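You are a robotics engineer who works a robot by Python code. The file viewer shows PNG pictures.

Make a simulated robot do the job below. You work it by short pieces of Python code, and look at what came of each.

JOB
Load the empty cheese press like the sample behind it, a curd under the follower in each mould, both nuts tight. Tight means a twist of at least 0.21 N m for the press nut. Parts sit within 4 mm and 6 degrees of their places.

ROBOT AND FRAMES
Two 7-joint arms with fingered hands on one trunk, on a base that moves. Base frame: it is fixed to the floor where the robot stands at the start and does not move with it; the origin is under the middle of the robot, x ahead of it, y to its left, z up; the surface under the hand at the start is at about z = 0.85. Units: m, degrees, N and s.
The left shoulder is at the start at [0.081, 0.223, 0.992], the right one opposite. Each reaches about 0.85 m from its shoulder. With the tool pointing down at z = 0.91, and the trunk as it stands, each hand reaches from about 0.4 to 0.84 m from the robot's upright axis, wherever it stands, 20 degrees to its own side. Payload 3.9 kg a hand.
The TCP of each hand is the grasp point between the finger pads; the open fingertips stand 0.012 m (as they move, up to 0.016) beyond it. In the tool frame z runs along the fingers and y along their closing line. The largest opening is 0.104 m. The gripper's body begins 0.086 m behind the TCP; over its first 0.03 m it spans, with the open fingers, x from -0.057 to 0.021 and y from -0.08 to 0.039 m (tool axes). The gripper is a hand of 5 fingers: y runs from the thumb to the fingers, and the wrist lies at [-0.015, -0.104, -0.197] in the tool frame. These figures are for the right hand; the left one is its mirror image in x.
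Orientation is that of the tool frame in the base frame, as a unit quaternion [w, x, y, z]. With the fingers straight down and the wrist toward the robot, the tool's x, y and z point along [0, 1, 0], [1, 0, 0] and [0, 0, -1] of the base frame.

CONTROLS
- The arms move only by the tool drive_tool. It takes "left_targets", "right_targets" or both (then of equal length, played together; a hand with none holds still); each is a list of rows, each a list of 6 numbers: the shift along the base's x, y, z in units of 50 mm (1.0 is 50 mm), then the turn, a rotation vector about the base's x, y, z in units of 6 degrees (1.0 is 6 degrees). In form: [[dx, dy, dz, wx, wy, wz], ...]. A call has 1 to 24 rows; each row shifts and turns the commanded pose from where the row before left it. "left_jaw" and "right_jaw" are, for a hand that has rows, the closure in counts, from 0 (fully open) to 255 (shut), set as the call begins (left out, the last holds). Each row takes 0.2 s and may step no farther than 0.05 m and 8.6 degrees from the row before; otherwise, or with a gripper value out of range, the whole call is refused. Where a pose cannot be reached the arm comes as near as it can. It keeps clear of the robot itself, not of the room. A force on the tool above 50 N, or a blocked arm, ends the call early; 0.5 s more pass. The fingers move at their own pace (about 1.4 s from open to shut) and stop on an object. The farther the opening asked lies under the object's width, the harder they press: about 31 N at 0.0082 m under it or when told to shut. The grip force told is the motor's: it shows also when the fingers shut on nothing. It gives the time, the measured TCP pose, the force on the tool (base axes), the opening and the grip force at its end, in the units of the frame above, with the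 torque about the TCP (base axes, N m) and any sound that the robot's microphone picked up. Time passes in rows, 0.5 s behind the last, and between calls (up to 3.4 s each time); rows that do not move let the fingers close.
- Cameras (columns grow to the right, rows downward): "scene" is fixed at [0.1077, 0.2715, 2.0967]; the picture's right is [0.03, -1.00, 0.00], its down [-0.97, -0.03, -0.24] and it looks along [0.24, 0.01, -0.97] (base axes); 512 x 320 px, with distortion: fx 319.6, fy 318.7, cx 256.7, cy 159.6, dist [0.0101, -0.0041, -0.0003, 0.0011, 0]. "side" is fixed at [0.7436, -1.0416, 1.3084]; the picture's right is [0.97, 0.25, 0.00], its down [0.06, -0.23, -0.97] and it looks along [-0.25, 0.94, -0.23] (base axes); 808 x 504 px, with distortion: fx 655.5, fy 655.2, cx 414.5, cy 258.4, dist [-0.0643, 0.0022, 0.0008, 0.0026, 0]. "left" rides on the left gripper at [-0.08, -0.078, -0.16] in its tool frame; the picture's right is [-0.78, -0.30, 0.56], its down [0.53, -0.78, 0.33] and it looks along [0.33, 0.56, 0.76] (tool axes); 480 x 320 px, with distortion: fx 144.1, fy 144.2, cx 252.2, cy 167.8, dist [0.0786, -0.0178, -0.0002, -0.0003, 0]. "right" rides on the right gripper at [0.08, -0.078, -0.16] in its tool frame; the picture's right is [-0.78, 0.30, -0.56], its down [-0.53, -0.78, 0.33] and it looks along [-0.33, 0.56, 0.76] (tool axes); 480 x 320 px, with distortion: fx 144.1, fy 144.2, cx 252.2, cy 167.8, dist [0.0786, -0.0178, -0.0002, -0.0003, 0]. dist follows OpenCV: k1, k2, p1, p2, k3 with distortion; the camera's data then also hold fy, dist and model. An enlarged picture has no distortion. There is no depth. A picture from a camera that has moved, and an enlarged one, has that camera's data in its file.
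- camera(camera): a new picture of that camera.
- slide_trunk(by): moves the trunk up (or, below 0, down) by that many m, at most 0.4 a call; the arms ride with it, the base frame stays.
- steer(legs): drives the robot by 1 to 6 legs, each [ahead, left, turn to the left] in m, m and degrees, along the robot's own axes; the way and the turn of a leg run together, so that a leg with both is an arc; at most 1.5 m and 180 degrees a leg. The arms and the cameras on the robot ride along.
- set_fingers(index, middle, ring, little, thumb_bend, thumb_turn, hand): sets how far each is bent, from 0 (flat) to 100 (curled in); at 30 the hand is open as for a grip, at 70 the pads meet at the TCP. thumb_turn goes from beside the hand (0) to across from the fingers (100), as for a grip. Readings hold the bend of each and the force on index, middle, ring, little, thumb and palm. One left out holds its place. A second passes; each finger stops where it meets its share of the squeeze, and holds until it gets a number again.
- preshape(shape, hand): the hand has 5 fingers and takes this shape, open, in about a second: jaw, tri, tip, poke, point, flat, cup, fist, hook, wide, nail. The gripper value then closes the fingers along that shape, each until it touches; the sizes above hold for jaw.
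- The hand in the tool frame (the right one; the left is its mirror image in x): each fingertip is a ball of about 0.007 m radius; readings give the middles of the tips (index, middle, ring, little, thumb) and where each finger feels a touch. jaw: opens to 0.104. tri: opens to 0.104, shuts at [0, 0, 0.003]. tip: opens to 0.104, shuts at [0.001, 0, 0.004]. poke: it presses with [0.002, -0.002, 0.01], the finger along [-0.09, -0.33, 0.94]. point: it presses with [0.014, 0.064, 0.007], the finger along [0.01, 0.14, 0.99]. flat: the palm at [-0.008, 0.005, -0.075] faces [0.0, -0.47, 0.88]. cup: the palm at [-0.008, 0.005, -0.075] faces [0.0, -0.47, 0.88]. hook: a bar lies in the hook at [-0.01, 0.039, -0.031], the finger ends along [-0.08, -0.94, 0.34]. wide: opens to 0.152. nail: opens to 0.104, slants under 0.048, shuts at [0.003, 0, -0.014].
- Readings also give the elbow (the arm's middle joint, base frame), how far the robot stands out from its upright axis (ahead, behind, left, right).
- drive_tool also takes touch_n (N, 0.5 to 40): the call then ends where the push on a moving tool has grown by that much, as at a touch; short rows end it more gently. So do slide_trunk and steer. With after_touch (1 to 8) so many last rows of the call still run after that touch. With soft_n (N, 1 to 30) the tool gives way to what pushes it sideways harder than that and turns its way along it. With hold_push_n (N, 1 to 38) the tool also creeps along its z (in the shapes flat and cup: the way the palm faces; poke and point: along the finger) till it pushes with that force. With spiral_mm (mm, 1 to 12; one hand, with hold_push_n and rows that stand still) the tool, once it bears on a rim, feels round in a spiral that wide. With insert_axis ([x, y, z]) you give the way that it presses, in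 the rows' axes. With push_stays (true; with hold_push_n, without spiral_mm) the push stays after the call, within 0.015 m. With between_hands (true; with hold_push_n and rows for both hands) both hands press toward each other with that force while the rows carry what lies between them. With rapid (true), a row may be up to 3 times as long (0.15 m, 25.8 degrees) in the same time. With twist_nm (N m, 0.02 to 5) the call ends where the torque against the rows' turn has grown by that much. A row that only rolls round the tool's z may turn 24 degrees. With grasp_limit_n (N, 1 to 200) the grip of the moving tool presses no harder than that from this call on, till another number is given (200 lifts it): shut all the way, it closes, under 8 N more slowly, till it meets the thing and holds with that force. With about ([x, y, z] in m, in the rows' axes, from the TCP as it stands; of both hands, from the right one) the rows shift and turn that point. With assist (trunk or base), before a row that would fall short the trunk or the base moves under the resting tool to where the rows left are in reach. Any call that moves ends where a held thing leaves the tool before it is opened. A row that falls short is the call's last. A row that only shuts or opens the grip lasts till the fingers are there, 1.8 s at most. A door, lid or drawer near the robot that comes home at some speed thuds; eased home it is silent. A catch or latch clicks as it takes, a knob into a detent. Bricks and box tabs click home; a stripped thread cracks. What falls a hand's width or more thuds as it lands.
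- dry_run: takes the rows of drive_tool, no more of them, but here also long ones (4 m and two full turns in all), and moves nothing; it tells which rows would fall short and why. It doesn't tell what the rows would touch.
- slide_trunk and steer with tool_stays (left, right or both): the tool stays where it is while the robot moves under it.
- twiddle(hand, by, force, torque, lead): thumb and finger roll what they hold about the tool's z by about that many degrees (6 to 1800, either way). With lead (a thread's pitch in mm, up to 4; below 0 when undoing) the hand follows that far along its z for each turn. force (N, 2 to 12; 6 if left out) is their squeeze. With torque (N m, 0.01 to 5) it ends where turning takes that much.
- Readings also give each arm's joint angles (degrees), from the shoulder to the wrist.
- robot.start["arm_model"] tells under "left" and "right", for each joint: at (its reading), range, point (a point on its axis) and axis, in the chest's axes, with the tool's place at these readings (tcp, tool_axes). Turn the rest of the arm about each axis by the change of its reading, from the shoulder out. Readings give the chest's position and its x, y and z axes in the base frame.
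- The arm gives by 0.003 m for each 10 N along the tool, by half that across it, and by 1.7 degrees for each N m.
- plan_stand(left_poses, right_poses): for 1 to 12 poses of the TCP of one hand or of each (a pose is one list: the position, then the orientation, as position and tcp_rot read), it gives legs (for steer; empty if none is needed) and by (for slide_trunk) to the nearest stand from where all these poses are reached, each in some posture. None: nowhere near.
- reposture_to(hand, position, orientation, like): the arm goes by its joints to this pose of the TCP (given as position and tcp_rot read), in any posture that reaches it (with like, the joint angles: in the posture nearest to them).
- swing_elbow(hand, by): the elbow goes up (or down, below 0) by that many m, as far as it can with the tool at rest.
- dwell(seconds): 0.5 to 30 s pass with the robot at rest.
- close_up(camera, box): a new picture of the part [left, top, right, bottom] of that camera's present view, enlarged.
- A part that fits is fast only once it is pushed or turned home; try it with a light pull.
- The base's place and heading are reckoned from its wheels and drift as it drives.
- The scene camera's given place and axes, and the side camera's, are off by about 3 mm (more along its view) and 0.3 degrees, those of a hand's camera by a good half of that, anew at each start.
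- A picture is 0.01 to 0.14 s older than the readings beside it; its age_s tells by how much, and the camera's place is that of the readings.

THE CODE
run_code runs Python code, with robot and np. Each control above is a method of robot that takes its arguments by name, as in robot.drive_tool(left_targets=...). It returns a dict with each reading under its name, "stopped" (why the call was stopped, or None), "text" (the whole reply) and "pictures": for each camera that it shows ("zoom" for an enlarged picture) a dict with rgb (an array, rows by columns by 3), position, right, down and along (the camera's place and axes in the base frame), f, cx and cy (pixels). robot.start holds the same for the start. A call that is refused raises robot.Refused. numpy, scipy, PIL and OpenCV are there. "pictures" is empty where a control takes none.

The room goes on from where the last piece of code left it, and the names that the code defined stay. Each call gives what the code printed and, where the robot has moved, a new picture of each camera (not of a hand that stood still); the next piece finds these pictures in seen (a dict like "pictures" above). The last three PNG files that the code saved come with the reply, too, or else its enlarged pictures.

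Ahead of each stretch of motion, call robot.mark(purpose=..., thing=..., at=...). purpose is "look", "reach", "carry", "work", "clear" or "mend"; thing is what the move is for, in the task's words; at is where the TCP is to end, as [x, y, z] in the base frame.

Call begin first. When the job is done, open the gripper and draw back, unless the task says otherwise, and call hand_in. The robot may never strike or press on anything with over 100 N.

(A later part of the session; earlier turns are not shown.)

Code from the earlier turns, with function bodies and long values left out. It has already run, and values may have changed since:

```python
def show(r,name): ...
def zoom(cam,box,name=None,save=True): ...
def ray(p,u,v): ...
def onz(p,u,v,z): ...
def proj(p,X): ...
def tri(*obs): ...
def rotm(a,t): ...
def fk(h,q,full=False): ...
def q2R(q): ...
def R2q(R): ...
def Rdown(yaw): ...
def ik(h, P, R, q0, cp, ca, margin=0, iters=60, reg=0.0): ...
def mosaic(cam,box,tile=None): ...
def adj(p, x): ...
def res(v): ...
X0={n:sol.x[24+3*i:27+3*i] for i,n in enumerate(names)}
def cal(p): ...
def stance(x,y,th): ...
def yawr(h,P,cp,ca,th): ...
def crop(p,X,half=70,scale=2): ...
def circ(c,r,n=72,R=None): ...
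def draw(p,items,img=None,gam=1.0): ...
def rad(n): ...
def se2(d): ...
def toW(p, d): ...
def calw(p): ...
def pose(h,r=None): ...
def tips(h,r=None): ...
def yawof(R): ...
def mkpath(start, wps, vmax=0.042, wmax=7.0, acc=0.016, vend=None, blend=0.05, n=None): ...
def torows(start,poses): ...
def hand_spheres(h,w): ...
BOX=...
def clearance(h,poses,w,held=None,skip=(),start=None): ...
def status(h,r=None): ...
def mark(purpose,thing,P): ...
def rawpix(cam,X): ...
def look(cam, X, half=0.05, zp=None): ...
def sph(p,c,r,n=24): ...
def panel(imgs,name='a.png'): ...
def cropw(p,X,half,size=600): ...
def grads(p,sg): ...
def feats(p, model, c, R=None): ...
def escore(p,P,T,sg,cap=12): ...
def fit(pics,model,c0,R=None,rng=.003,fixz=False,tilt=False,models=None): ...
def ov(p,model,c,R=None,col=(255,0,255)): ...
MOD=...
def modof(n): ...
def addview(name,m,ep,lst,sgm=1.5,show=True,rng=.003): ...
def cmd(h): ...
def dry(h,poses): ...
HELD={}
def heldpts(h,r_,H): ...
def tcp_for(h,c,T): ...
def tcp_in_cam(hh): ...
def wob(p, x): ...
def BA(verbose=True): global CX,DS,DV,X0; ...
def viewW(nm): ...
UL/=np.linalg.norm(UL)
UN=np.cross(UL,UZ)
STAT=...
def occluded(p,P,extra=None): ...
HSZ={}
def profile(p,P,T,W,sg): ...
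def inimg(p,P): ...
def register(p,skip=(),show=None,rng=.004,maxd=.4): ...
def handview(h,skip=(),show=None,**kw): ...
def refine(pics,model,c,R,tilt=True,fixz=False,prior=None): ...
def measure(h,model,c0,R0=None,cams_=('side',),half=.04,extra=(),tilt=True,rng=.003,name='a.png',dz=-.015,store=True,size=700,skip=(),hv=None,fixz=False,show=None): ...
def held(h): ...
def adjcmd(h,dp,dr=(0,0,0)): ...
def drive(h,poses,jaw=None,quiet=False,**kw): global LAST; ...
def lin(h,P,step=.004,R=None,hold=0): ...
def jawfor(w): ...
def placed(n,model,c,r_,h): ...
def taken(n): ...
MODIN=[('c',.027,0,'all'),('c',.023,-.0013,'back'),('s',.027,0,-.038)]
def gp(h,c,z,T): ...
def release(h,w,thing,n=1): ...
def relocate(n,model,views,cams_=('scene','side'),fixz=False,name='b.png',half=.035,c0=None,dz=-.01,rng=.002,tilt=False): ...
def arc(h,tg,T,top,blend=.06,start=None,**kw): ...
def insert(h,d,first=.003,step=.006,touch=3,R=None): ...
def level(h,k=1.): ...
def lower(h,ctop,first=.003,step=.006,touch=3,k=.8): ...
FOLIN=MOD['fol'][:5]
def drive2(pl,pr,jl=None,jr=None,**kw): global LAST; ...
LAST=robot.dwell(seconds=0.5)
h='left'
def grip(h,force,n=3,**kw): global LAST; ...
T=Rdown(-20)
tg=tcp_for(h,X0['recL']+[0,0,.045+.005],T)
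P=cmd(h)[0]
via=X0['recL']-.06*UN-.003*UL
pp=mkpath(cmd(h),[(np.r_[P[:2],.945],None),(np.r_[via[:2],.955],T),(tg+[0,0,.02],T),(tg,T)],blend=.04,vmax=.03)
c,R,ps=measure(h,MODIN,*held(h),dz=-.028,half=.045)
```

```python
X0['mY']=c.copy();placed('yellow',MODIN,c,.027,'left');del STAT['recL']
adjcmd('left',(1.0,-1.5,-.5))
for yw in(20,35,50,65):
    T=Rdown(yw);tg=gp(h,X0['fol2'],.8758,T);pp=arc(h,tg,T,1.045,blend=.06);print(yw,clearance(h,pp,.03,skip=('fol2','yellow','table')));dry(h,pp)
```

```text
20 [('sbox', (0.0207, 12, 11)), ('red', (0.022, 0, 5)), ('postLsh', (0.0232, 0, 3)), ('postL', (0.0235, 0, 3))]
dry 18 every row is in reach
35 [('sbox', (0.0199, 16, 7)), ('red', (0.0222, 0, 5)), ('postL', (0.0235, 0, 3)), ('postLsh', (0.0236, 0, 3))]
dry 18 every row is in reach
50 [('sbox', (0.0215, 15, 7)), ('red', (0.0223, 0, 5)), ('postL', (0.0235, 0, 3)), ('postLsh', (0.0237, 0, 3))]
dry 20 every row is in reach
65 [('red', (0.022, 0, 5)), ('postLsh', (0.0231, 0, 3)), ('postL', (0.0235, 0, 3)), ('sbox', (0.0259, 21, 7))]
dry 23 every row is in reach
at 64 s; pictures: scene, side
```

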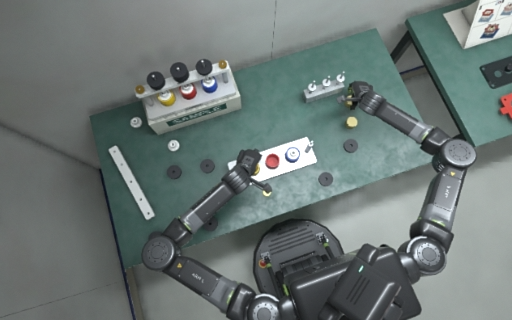

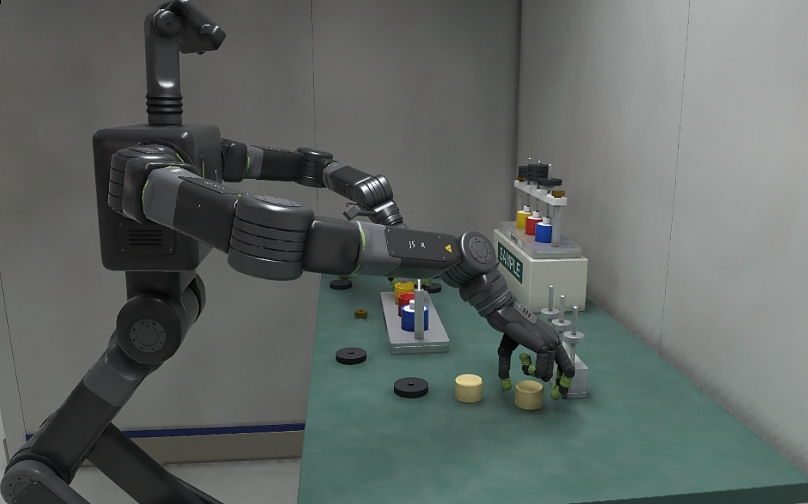

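```python
SMID=X0['splM'].copy();BOX['sbox']=(SMID,.067,.181,.972);BOX['splate']=(SMID,.056,.169,.995);BOX['sbar']=(SMID,.028,.162,1.117)
def clear(h,w,thing,up,T=None):
    P,T0=cmd(h);mark('clear',thing,P+[0,0,up]);drive(h,[(P,T0)]+mkpath((P,T0),[(P+[0,0,up],T0 if T is None else T)],vend=.02),jaw=jawfor(w),quiet=True)
    print('opened',LAST[h+'_grip_width'],LAST[h+'_contact_force'],[l for l in LAST['text'].split('\n') if 'sound' in l or 'hear' in l])
clear('left',.066,'yellow mould',.05)
T=Rdown(45);tg=gp(h,X0['fol2'],.8758,T);pp=arc(h,tg,T,1.045,blend=.06);print(clearance(h,pp,.03,skip=('fol2','yellow','table')))
mark('reach','second follower (left hand), curd (right hand)',tg)
drive2(pp,[cmd('right')],jawfor(.044),255,grasp_limit_n=6)
taken('curd3');HSZ['right']=(.0215,.0315)
c,R,ps=measure('right',MOD['curd'],X0['curd3'],half=.035)
```

```text
opened 0.065 [0.6, 0.1, 0.5] []
[('sbox', (0.0153, 14, 7)), ('splate', (0.0263, 13, 7)), ('postL', (0.032, 1, 0)), ('postLsh', (0.0337, 0, 0))]
left t 70.9 stop None P [0.4671 0.6184 0.8756] yaw 45.1 z [ 0.002 -0.005 -1.   ] F [-0.6, -0.2, 0.5] T [0.0, -0.01, 0.02] w 0.0435 g 0.0 [0.0, 0.0, 0.1, 0.1, 0.0, 0.0]
  q [80.6, 41.2, -91.3, 58.9, 57.0, -53.1, 55.6] elbow [0.0901, 0.5219, 1.1374] tips [[-0.0085, 0.0291, 0.0043], [0.0094, 0.0295, 0.0039], [-0.0005, -0.0283, 0.0031]]
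   right_touch: [[0.0083, 0.0192, 0.0046], [-0.007, 0.0182, 0.004], -, -, [0.0019, -0.0236, 0.0027]]
   left joints allow a turn about the tool's z of: [60.0, -50.0]
   right joints allow a turn about the tool's z of: [90.0, -90.0]
  err mm [-0.9  0.5 -0.2]
right t 70.9 stop None P [ 0.6819 -0.0979  0.8798] yaw -2.6 z [ 0.001 -0.004 -1.   ] F [-1.1, 0.5, -0.5] T [-0.02, 0.0, 0.01] w 0.0366 g 6.1 [3.0, 2.9, 0.0, 0.1, 5.7, 0.0]
  q [81.4, 50.5, -93.4, 78.5, 51.3, -57.9, 65.7] elbow [0.367, -0.3203, 1.1468] tips [[0.0089, 0.0235, 0.0039], [-0.0083, 0.0229, 0.004], [-0.0001, -0.0287, 0.0033]]
   right_touch: [[0.0083, 0.0192, 0.0046], [-0.007, 0.0182, 0.004], -, -, [0.0019, -0.0236, 0.0027]]
   left joints allow a turn about the tool's z of: [60.0, -50.0]
   right joints allow a turn about the tool's z of: [90.0, -90.0]
  err mm [-0.4  0.4 -2.4]
reg [-0.32 -0.3   0.74 -0.07  0.05  0.32] inl 392/494 {'curd2': 0.8, 'pl1': 0.7, 'pl2': 0.8, 'pl3': 0.8}
  tcp-cmd mm [ 0.7 -1.  -0. ] [-0.11  0.01  0.69]  read-cmd [-0.4  0.4 -2.4] [-0.24 -0.08  0.45]
fit [ 0.6813 -0.0974  0.8841] d mm [1.3 0.8 0.5] axis deg [ 0.1 -0.2] scores [1.69, 1.44]
  in tool [ 0.9 -1.1 -1.9]
at 71 s; pictures: scene, right, left, side, a.png
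```

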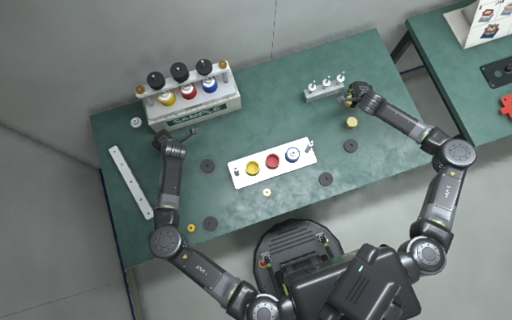

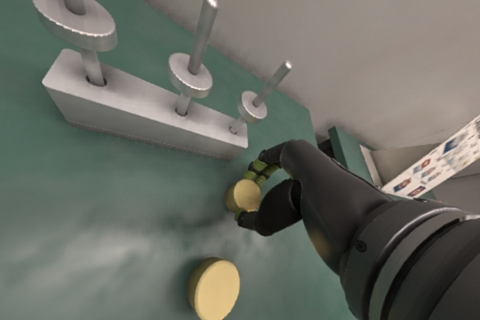

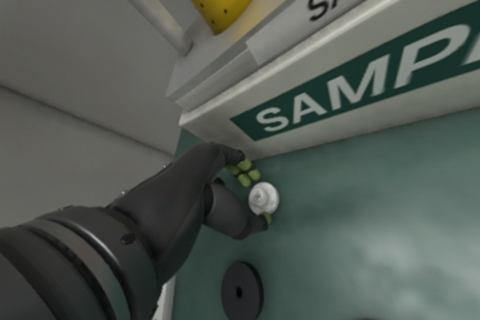

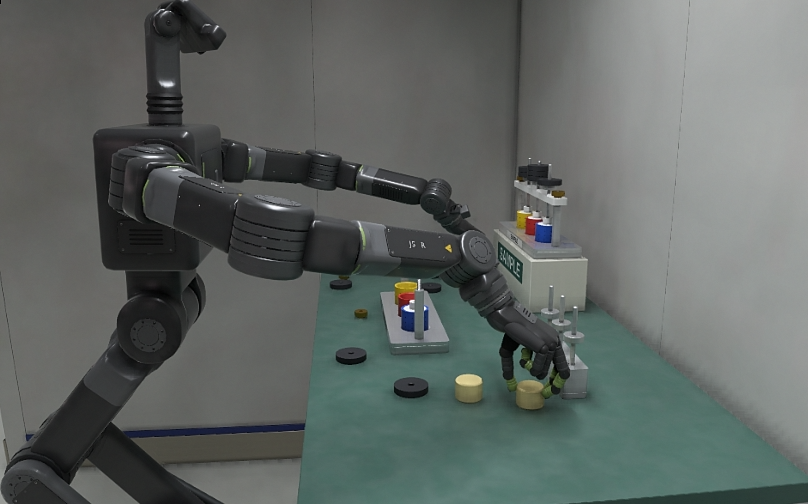

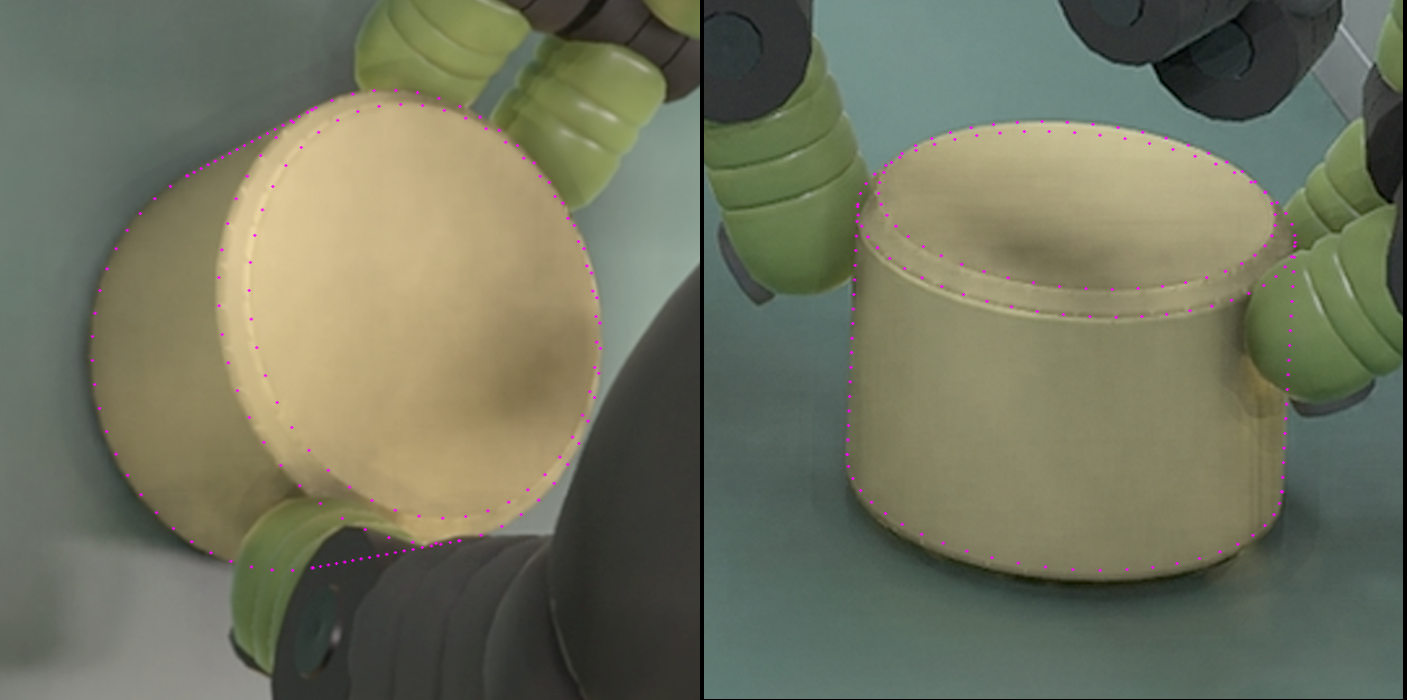

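```python
hv=handview('left');x,_,s=fit([hv],MOD['fol'],X0['fol2'],fixz=True);print(x-X0['fol2'],s,'tcp',hv['tcp'][0])
X0['mR']=relocate('red',MODIN,[],name=None);X0['mY']=relocate('yellow',MODIN,[],name=None);X0['fB']=relocate('folB',FOLIN,[],name=None);X0['mB']=relocate('blue',STAT['blue'][0],[],name=None)
h='right';T=Rdown(50);tg=tcp_for(h,X0['mR']+[0,0,.0315+.0045],T);P,T0=cmd(h)
pp=mkpath((P,T0),[(np.r_[(P-.01*UN)[:2],1.0],T0),(np.r_[(X0['postR']+.06*UN)[:2],1.07],None),(np.r_[tg[:2],1.05],T),(tg,T)],blend=.06)
print(clearance(h,pp,.028,heldpts(h,.0215,.0315),skip=('table',)));dry(h,pp)
q=cropw(hv,X0['fol2'],.04);panel([draw(q,[ov(q,MOD['fol'],x)],gam=.7)])
```

```text
reg [-0.89  0.79 -1.08  0.39  0.3   0.02] inl 201/298 {'fol2': 0.9, 'fol3': 0.0, 'w4': 1.0}
  tcp-cmd mm [-1.1  1.5 -1.1] [ 0.32 -0.05  0.07]  read-cmd [-0.9  0.5 -0.2] [-0.3  -0.12  0.08]
[0.0001 0.     0.    ] 1.9560131450686882 tcp [0.4669 0.6195 0.8747]
red at [0.4064 0.2194 0.9135] d mm [-0.   0.3 -0. ] axis [ 0. -0.] [2.63, 1.73]
yellow at [0.3769 0.2951 0.9137] d mm [-0.2 -0.4  0.3] axis [ 0. -0.] [2.5, 1.98]
folB at [0.4352 0.1421 0.9274] d mm [-0.2 -0.   0.5] axis [ 0. -0.] [2.61, 1.52]
blue at [0.4347 0.1422 0.9135] d mm [-0.1  0.2 -0.1] axis [0. 0.] [2.78, 2.36]
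[('red', (0.0044, 16, 80)), ('rack', (0.0256, 0, 6)), ('fl3', (0.0333, 0, 7)), ('yellow', (0.0334, 16, 70))]
dry 18 every row is in reach
at 71 s; pictures: scene, side, a.png
```

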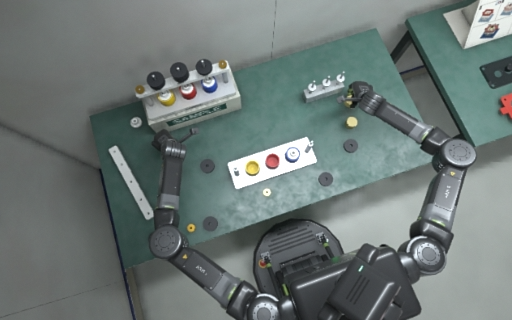

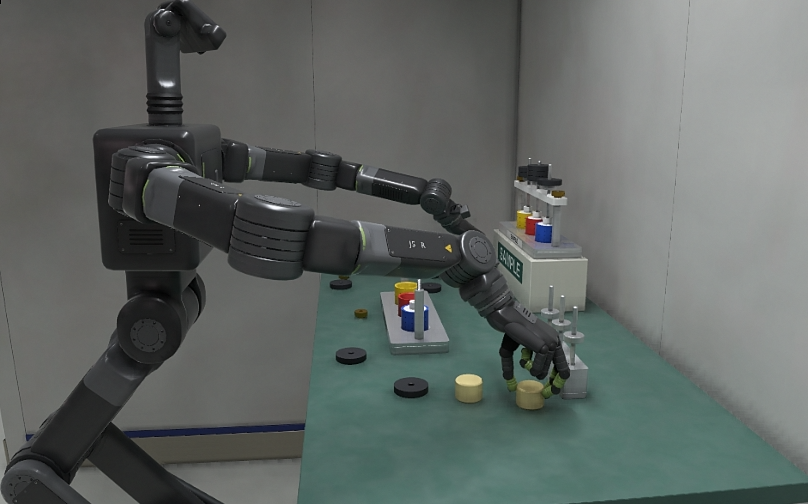

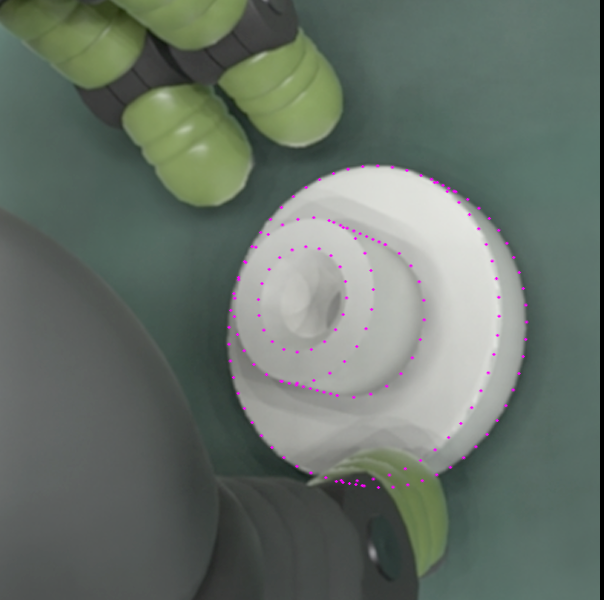

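```python
mark('carry','curd into the red mould',tg-[0,0,.019])
drive2([cmd('left')],pp,255,None,grasp_limit_n=6.5)
taken('fol2')
c,R,ps=measure(h,MOD['curd'],*held(h),extra=[(MODIN,X0['mR'])],dz=-.03,half=.04,rng=.004)
print('bottom - rim mm',((c-R[:,2]*.0315-X0['mR'])*1000).round(1))
```

```text
left t 75.4 stop None P [0.4668 0.6186 0.8753] yaw 45.2 z [ 0.004 -0.006 -1.   ] F [0.2, -0.3, 0.1] T [0.04, -0.01, -0.03] w 0.014 g 6.7 [3.6, 3.8, 0.0, 0.0, 6.0, 0.0]
  q [81.4, 41.4, -92.3, 59.5, 57.4, -53.2, 56.1] elbow [0.0893, 0.5219, 1.1353] tips [[-0.0089, 0.0138, 0.0044], [0.0091, 0.0142, 0.0038], [-0.0006, -0.0155, 0.0031]]
   left_touch: [[-0.0055, 0.0105, 0.0044], [0.0071, 0.0102, 0.0036], -, -, [-0.0004, -0.0089, 0.0023]]
   right_touch: [[0.0084, 0.0192, 0.0037], [-0.0071, 0.0177, 0.0046], -, -, [0.0026, -0.0236, 0.0034]]
   left joints allow a turn about the tool's z of: [60.0, -50.0]
   right joints allow a turn about the tool's z of: [140.0, -190.0]
  err mm [-1.2  0.7 -0.5]
right t 75.4 stop None P [0.4078 0.2219 0.9481] yaw 50.0 z [ 0.006 -0.    -1.   ] F [-0.9, -0.1, -0.7] T [0.0, -0.03, -0.02] w 0.0359 g 6.7 [3.6, 2.9, 0.0, 0.1, 6.3, 0.0]
  q [88.0, 23.4, -92.6, 106.6, 53.0, -66.9, 61.7] elbow [0.4034, -0.1705, 1.1627] tips [[0.0089, 0.0235, 0.0039], [-0.0083, 0.0229, 0.004], [0.0003, -0.028, 0.003]]
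   left_touch: [[-0.0055, 0.0105, 0.0044], [0.0071, 0.0102, 0.0036], -, -, [-0.0004, -0.0089, 0.0023]]
   right_touch: [[0.0084, 0.0192, 0.0037], [-0.0071, 0.0177, 0.0046], -, -, [0.0026, -0.0236, 0.0034]]
   left joints allow a turn about the tool's z of: [60.0, -50.0]
   right joints allow a turn about the tool's z of: [140.0, -190.0]
  err mm [-0.   2.2  0.6]
reg [ 0.78 -0.32 -0.03 -0.    0.03  0.09] inl 739/847 {'plate': 0.9, 'postL': 0.9, 'postR': 0.8, 'nut1': 1.0, 'w3': 0.6, 'blue': 1.0, 'folB': 1.0, 'red': 0.9, 'yellow': 0.9}
  tcp-cmd mm [1.5 0.6 1. ] [ 0.09 -0.15  0.14]  read-cmd [-0.   2.2  0.6] [-0.01 -0.36  0.01]
fit [0.4062 0.2207 0.9508] d mm [-0.3  1.3  1.4] axis deg [ 0.3 -0.3] scores [1.66, 1.02]
  in tool [ 1.9 -0.3 -3.3]
bottom - rim mm [-0.4  1.5  5.9]
at 75 s; pictures: scene, right, left, side, a.png
```

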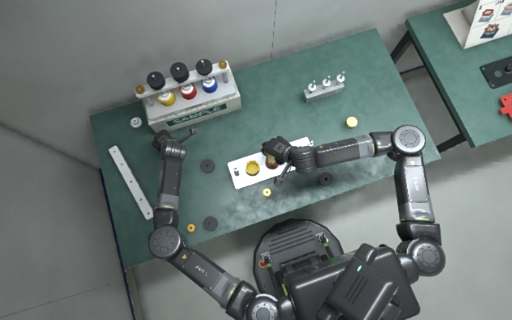

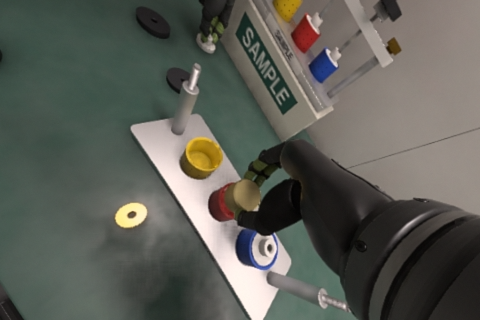

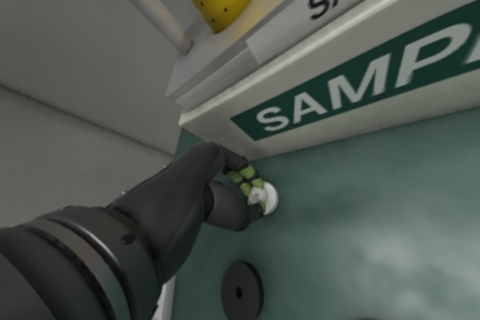

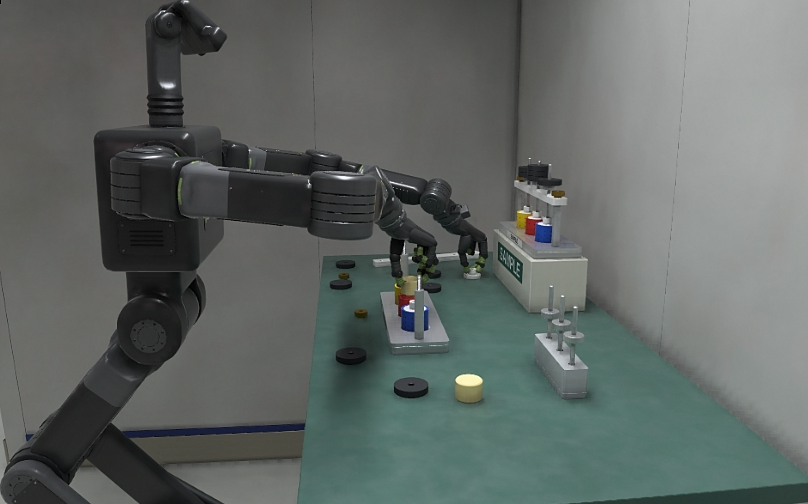

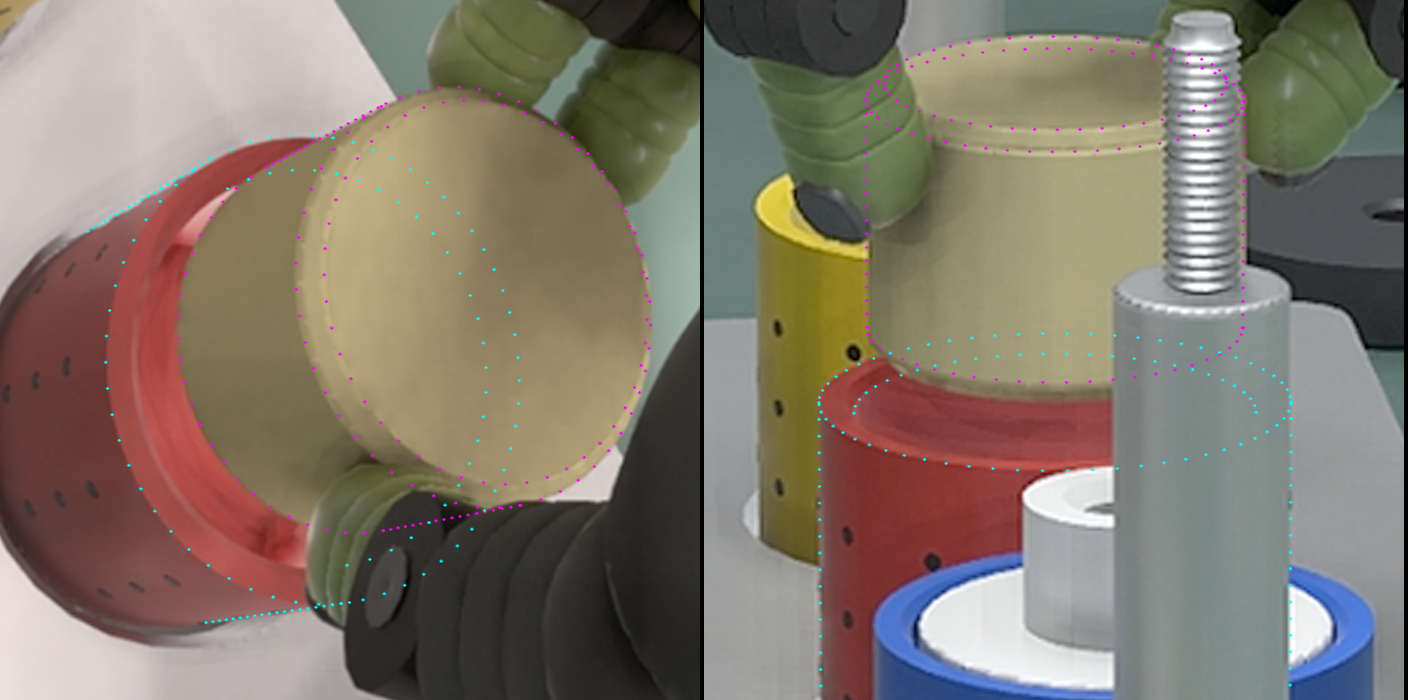

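```python
HSZ['left']=(.022,.024)
cl,Rl,_=measure('left',MOD['fol'],X0['fol2']+[.0005,.002,0],half=.03,dz=-.01,name='b.png')
lower(h,X0['mR']+[0,0,.0163],touch=3)
if not LAST['stopped']:
    release('right',.058,'curd in the red mould');HELD.pop('right');HSZ.pop('right')
    p=look('right',X0['mR'],.04);s=look('side',X0['mR'],.04);panel([cropw(p,X0['mR'],.04)['rgb'],cropw(s,X0['mR'],.04)['rgb']])
```

```text
reg [-0.16  0.14  0.63  0.02  0.04 -0.  ] inl 87/177 {'fol3': 0.0, 'w4': 0.9}
  tcp-cmd mm [-0.7  1.1  0.2] [-0.1  -0.33  0.09]  read-cmd [-1.2  0.7 -0.5] [-0.34 -0.23  0.18]
fit [0.4676 0.6181 0.8762] d mm [ 0.6 -0.5  0.3] axis deg [0.8 0.2] scores [1.55, 1.59]
  in tool [ 0.3 -0.2 -0.4]
right t 76.9 stop None P [0.4086 0.2197 0.9268] yaw 50.0 z [ 0.009 -0.01  -1.   ] F [0.4, 0.2, -0.5] T [-0.01, 0.01, -0.02] w 0.0361 g 6.2 [3.0, 3.5, 0.0, 0.1, 6.3, 0.0]
  q [86.5, 23.3, -94.7, 106.2, 50.6, -65.5, 62.6] elbow [0.4056, -0.1694, 1.1553] tips [[0.0089, 0.0235, 0.0039], [-0.0083, 0.0229, 0.004], [-0.0004, -0.0283, 0.0031]]
   left_touch: [[-0.0069, 0.0098, 0.0034], [0.0049, 0.0101, 0.0038], -, -, [-0.0008, -0.0091, 0.003]]
   right_touch: [[0.0073, 0.0189, 0.0039], [-0.0071, 0.019, 0.0039], -, -, [0.001, -0.023, 0.003]]
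   right joints allow a turn about the tool's z of: [140.0, -190.0]
  err mm [0.5 1.4 0.3]
opened 0.0571 [0.0, 0.0, 0.0, 0.0, 0.0, 0.0] [0.4, -0.4, 0.4] []
at 79 s; pictures: scene, right, side, b.png, a.png
```

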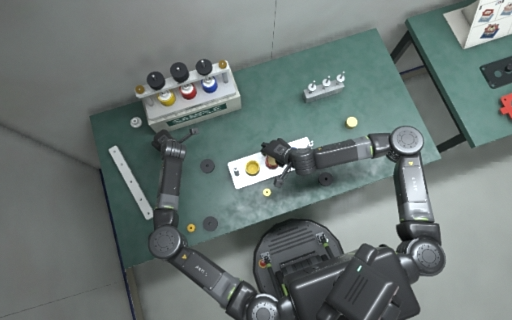

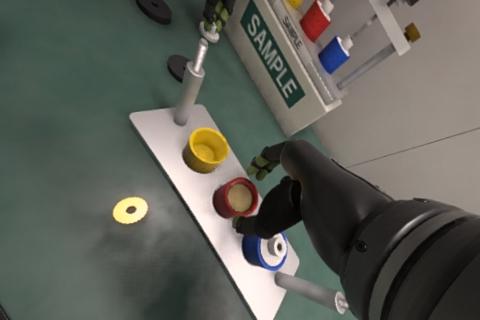

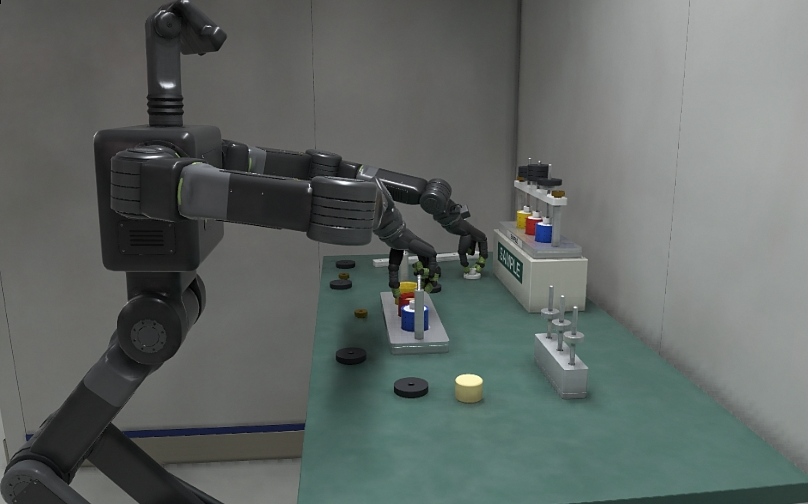

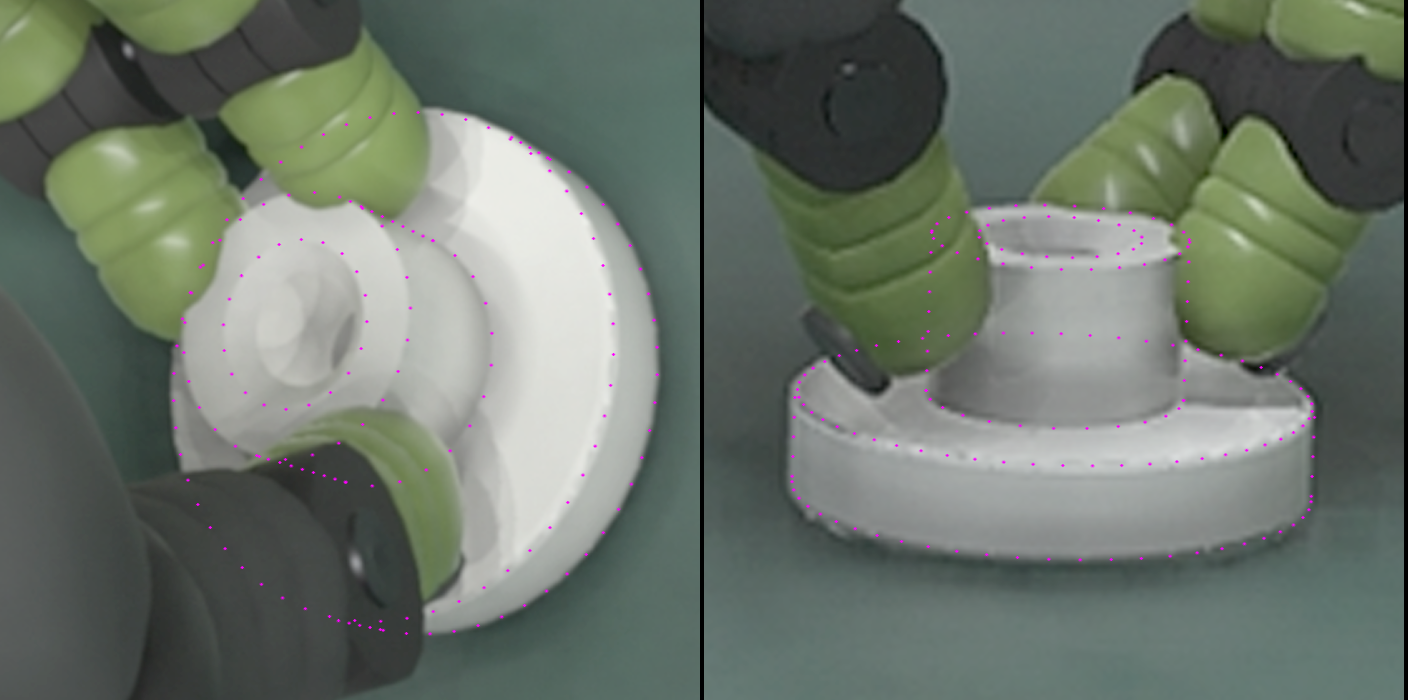

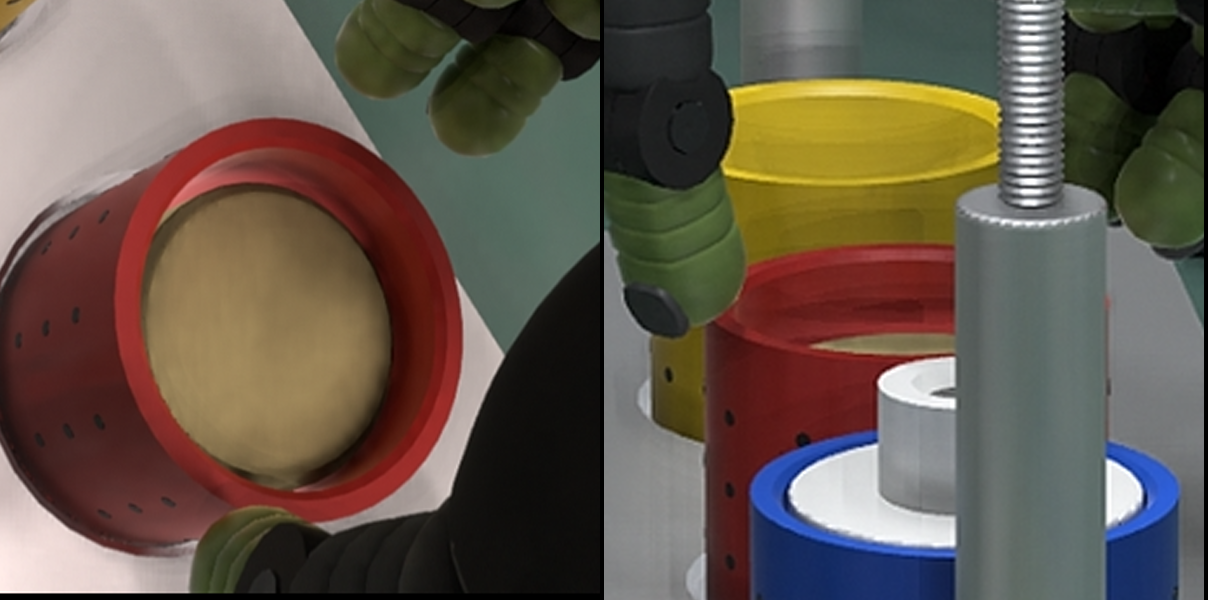

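```python
adjcmd('right',(.8,0,.5))
h='right';T=Rdown(45);tg=gp(h,X0['curd2'],.8822,T);pp=arc(h,tg,T,1.05,blend=.07)
print(clearance(h,pp,.037,skip=('curd2','red','table')));dry(h,pp)
mark('reach','last curd',tg);drive(h,pp);grip(h,6);taken('curd2');HSZ[h]=(.0215,.0315)
c,R,ps=measure(h,MOD['curd'],X0['curd2'],half=.035)
T=Rdown(55);tg=tcp_for(h,X0['mY']+[0,0,.0315+.004],T)-[.001,.001,.001];pp=arc(h,tg,T,1.065,blend=.07)
print(clearance(h,pp,.028,heldpts(h,.0215,.0315),skip=('table',)));dry(h,pp)
```

```text
[('yellow', (0.0372, 0, 5)), ('postR', (0.0397, 5, 0)), ('w2', (0.0407, 16, 0)), ('blue', (0.0407, 0, 0))]
dry 18 every row is in reach
right t 82.7 stop None P [ 0.5859 -0.0967  0.8815] yaw 45.1 z [ 0.002 -0.001 -1.   ] F [0.0, -1.0, -1.2] T [-0.05, -0.03, -0.02] w 0.0571 g 0.1 [0.0, 0.1, 0.0, 0.0, 0.1, 0.0]
  q [77.1, 66.3, -89.7, 94.8, 78.0, -40.5, 7.5] elbow [0.3163, -0.3941, 1.1464] tips [[0.0083, 0.0352, 0.0041], [-0.0086, 0.0358, 0.0042], [0.0003, -0.0367, 0.0025]]
   left_touch: [[-0.0058, 0.0102, 0.0038], [0.0052, 0.0091, 0.0039], -, -, [0.0007, -0.0096, 0.0034]]
   right joints allow a turn about the tool's z of: [180.0, -150.0]
  err mm [-1.3 -0.6 -0.7]
right t 84.4 stop None P [ 0.5861 -0.0967  0.8816] yaw 45.1 z [ 0.002 -0.001 -1.   ] F [-0.3, -0.6, 0.6] T [0.02, -0.01, 0.01] w 0.0363 g 6.4 [3.5, 2.5, 0.0, 0.0, 5.7, 0.1]
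  q [77.1, 66.3, -89.7, 94.8, 77.9, -40.6, 7.6] elbow [0.3163, -0.3941, 1.1464] tips [[0.0084, 0.0254, 0.0039], [-0.0096, 0.0243, 0.0041], [0.0001, -0.0271, 0.0029]]
   left_mean force: [-0.07, -0.02, -0.36]
   left_touch: [[-0.0066, 0.0094, 0.0042], [0.005, 0.0089, 0.0039], -, -, [0.0007, -0.0104, 0.0022]]
   right_mean force: [0.2, -0.19, -0.1]
   right_touch: [[0.0073, 0.0203, 0.0044], [-0.0062, 0.0195, 0.0037], -, -, [0.0003, -0.0214, 0.0031]]
   right joints allow a turn about the tool's z of: [180.0, -150.0]
reg [ 1.15 -0.06 -1.6   0.19 -0.15  0.14] inl 476/576 {'plate': 1.0, 'postR': 0.8, 'w2': 0.7, 'pl1': 0.9, 'pl2': 0.8, 'pl3': 0.8}
  tcp-cmd mm [ 0.6 -1.5 -0.4] [ 0.12 -0.17  0.34]  read-cmd [-1.1 -0.6 -0.6] [-0.04 -0.11  0.08]
fit [ 0.5856 -0.0968  0.8836] d mm [ 0.1  1.1 -0. ] axis deg [0.1 0.1] scores [1.86, 1.5]
  in tool [ 0.7 -1.6 -1.4]
[('yellow', (0.0029, 18, 69)), ('postLsh', (0.0264, 18, 6)), ('postL', (0.0304, 16, 6)), ('red', (0.0328, 18, 80))]
dry 20 every row is in reach
at 84 s; pictures: scene, right, side, a.png
```

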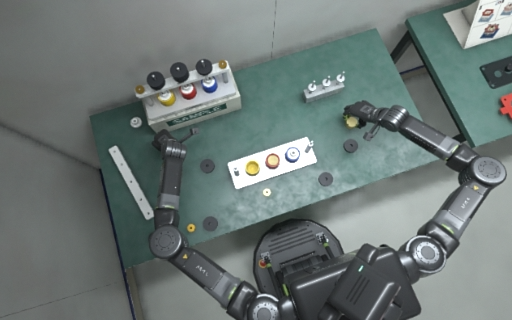

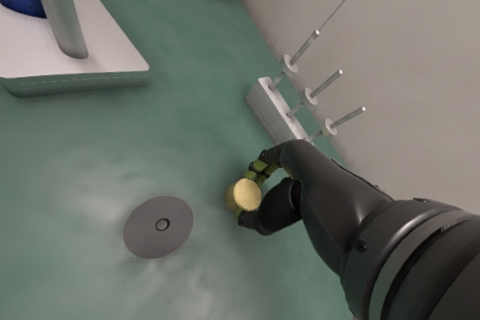

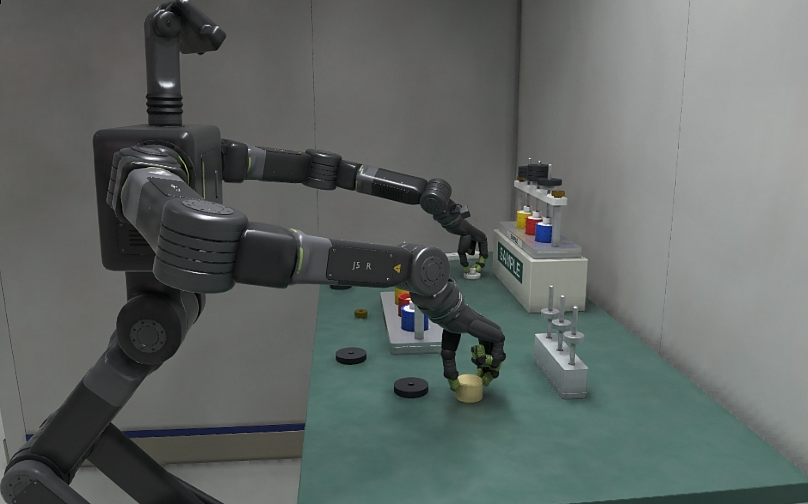

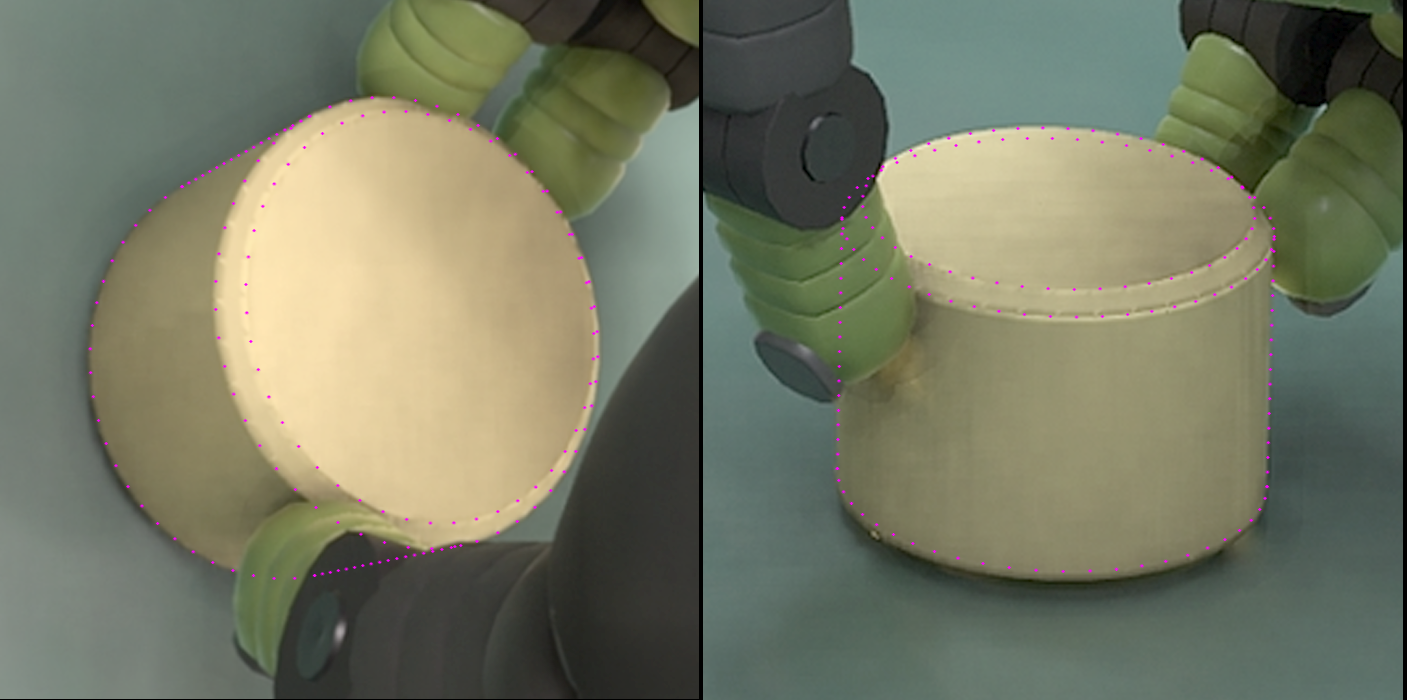

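```python
tg=tg+[0,0,.001];pp=arc(h,tg,T,1.065,blend=.07)
mark('carry','curd into the yellow mould',tg-[0,0,.02]);drive(h,pp)
c,R,ps=measure(h,MOD['curd'],*held(h),extra=[(MODIN,X0['mY'])],dz=-.03,half=.04,rng=.004)
print('bottom - rim mm',((c-R[:,2]*.0315-X0['mY'])*1000).round(1))
```

```text
right t 88.9 stop None P [0.3773 0.2957 0.9475] yaw 55.1 z [-0.     0.006 -1.   ] F [-0.4, 0.0, -0.2] T [-0.01, -0.01, -0.04] w 0.0363 g 6.2 [3.4, 2.5, 0.0, 0.0, 5.4, 0.1]
  q [88.3, 10.8, -93.7, 96.3, 54.4, -64.4, 60.0] elbow [0.3979, -0.1002, 1.1689] tips [[0.0091, 0.0242, 0.0039], [-0.0096, 0.0243, 0.0041], [0.0001, -0.0271, 0.0029]]
   left_touch: [[-0.006, 0.0089, 0.004], [0.0048, 0.0087, 0.0043], -, -, [-0.0004, -0.0098, 0.0025]]
   right_touch: [[0.0076, 0.0202, 0.0039], [-0.0055, 0.0195, 0.0041], -, -, [-0.0004, -0.0222, 0.0026]]
   right joints allow a turn about the tool's z of: [110.0, -120.0]
  err mm [-0.   0.7 -0.3]
reg [0.3  0.24 0.74 0.03 0.07 0.08] inl 663/759 {'plate': 0.9, 'postL': 0.9, 'nut1': 0.9, 'nut2': 0.9, 'w3': 0.9, 'w6': 1.0, 'blue': 0.9, 'folB': 0.9, 'red': 0.5, 'yellow': 0.9}
  tcp-cmd mm [ 1.2 -0.3  0.3] [0.3  0.09 0.17]  read-cmd [-0.   0.7 -0.3] [0.36 0.01 0.09]
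fit [0.3766 0.2951 0.9493] d mm [0.7 1.1 0.1] axis deg [ 0.6 -0. ] scores [1.74, 1.32]
  in tool [ 0.7 -0.3 -1.5]
bottom - rim mm [-0.6  0.1  4.1]
at 89 s; pictures: scene, right, side, a.png
```

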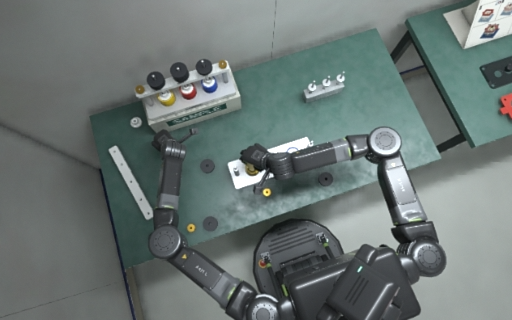

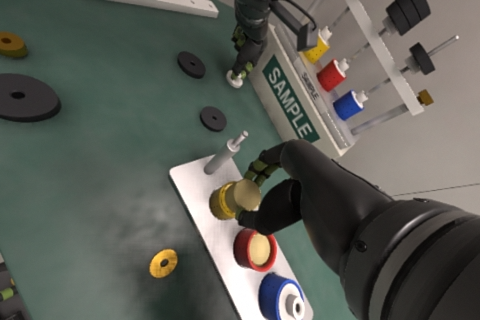

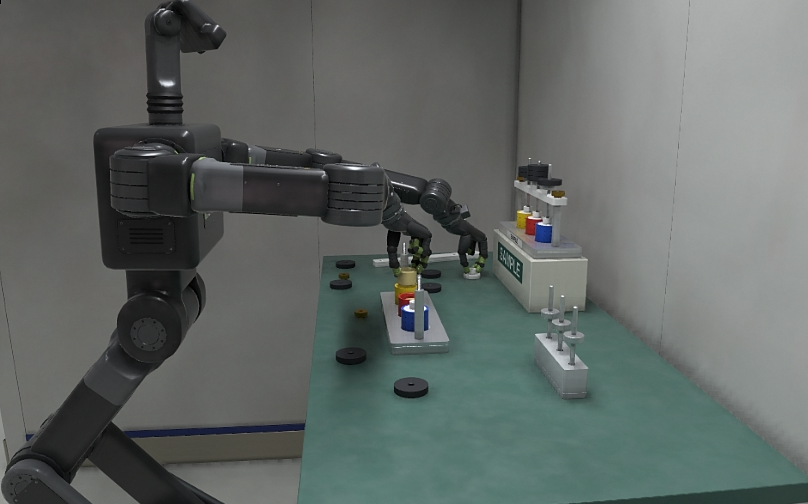

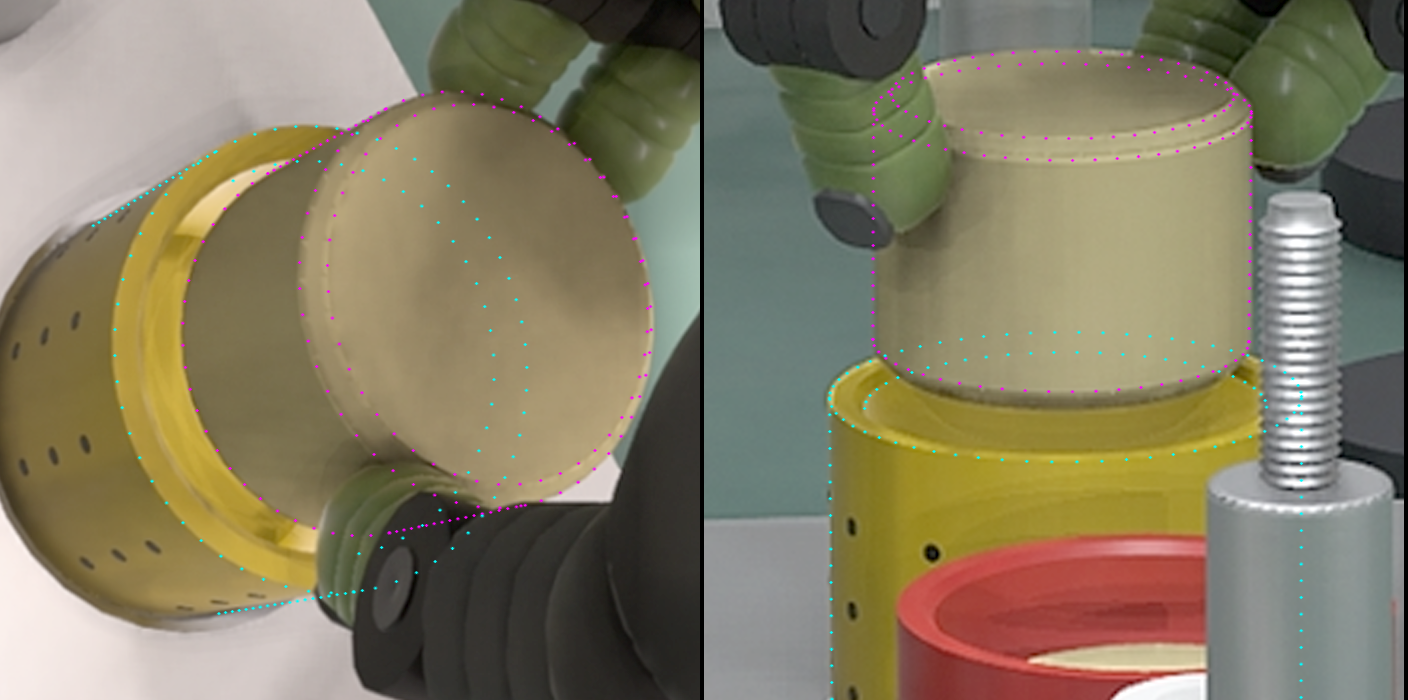

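```python
lower(h,X0['mY']+[0,0,.0155],touch=3)
if not LAST['stopped']:
    release('right',.048,'curd in the yellow mould');HELD.pop('right');HSZ.pop('right')
    p=look('right',X0['mY'],.04);s=look('side',X0['mY'],.04);panel([cropw(p,X0['mY'],.04)['rgb'],cropw(s,X0['mY'],.04)['rgb']])
P,T0=cmd('right');PARK=np.array([.44,-.07,1.13])
pr=mkpath((P,T0),[(np.r_[P[:2],1.07],T0),(PARK,Rdown(40))],blend=.07);print(clearance('right',pr,.032,skip=('yellow',)));dry('right',pr)
T=Rdown(0);tg=tcp_for('left',X0['mR']+[0,0,.024+.0045],T)-[.0015,-.001,0];P,T0=cmd('left')
pl=mkpath((P,T0),[(np.r_[(P-.015*UN)[:2],.98],T0),(np.r_[(X0['postL']+.07*UN)[:2],1.06],None),(np.r_[tg[:2],1.04],T),(tg,T)],blend=.06)
print(clearance('left',pl,.016,heldpts('left',.022,.024),skip=('table',)));dry('left',pl)
pl=[cmd('left')]*3+pl
for i in range(0,len(pl),2):print(i,np.linalg.norm(pl[i][0]-pr[min(i,len(pr)-1)][0]).round(2),end='; ')
```

```text
right t 90.2 stop None P [0.3765 0.2955 0.9264] yaw 55.3 z [ 0.011  0.003 -1.   ] F [-0.4, -0.2, -0.8] T [0.02, 0.0, 0.03] w 0.0363 g 5.8 [3.4, 2.5, 0.1, 0.1, 5.4, 0.1]
  q [87.3, 10.5, -96.1, 96.1, 51.9, -62.7, 61.7] elbow [0.3961, -0.099, 1.1606] tips [[0.0091, 0.0242, 0.0039], [-0.0096, 0.0243, 0.0041], [0.0001, -0.0271, 0.0029]]
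   left_touch: [[-0.0056, 0.0088, 0.0041], [0.005, 0.0086, 0.0037], -, -, [0.0002, -0.0097, 0.0032]]
   right_touch: [[0.0073, 0.02, 0.0039], [-0.0067, 0.02, 0.0039], -, -, [0.0001, -0.0223, 0.0033]]
   right joints allow a turn about the tool's z of: [110.0, -120.0]
  err mm [-1.1  0.6 -1.3]
opened 0.0473 [0.0, 0.1, 0.0, 0.1, 0.1, 0.0] [0.6, -0.7, 0.3] []
[('postLsh', (0.0267, 0, 6)), ('postL', (0.0307, 0, 7)), ('red', (0.0399, 0, 0)), ('base', (0.0559, 0, 0))]
dry 16 every row is in reach
[('red', (0.0042, 16, 68)), ('sbox', (0.0203, 0, 8)), ('yellow', (0.0309, 16, 74)), ('splate', (0.0312, 0, 8))]
dry 18 left hand would fall short: row 14, 15, 16, 17 (row 14: the arm would meet the other arm; short by 0.036 m and 3.0 degrees; the last pose is in reach with the trunk moved by -0.2 m; with assist the robot looks for a place from which the rows are in reach)
left fingertips at the last pose, as now bent (base frame): [[0.418, 0.21, 0.937], [0.419, 0.228, 0.938], [0.402, 0.244, 1.006], [0.401, 0.256, 1.012], [0.391, 0.219, 0.938]]
0 0.34; 2 0.36; 4 0.39; 6 0.42; 8 0.42; 10 0.42; 12 0.41; 14 0.37; 16 0.32; 18 0.34; 20 0.35;
at 92 s; pictures: scene, right, side, a.png
```

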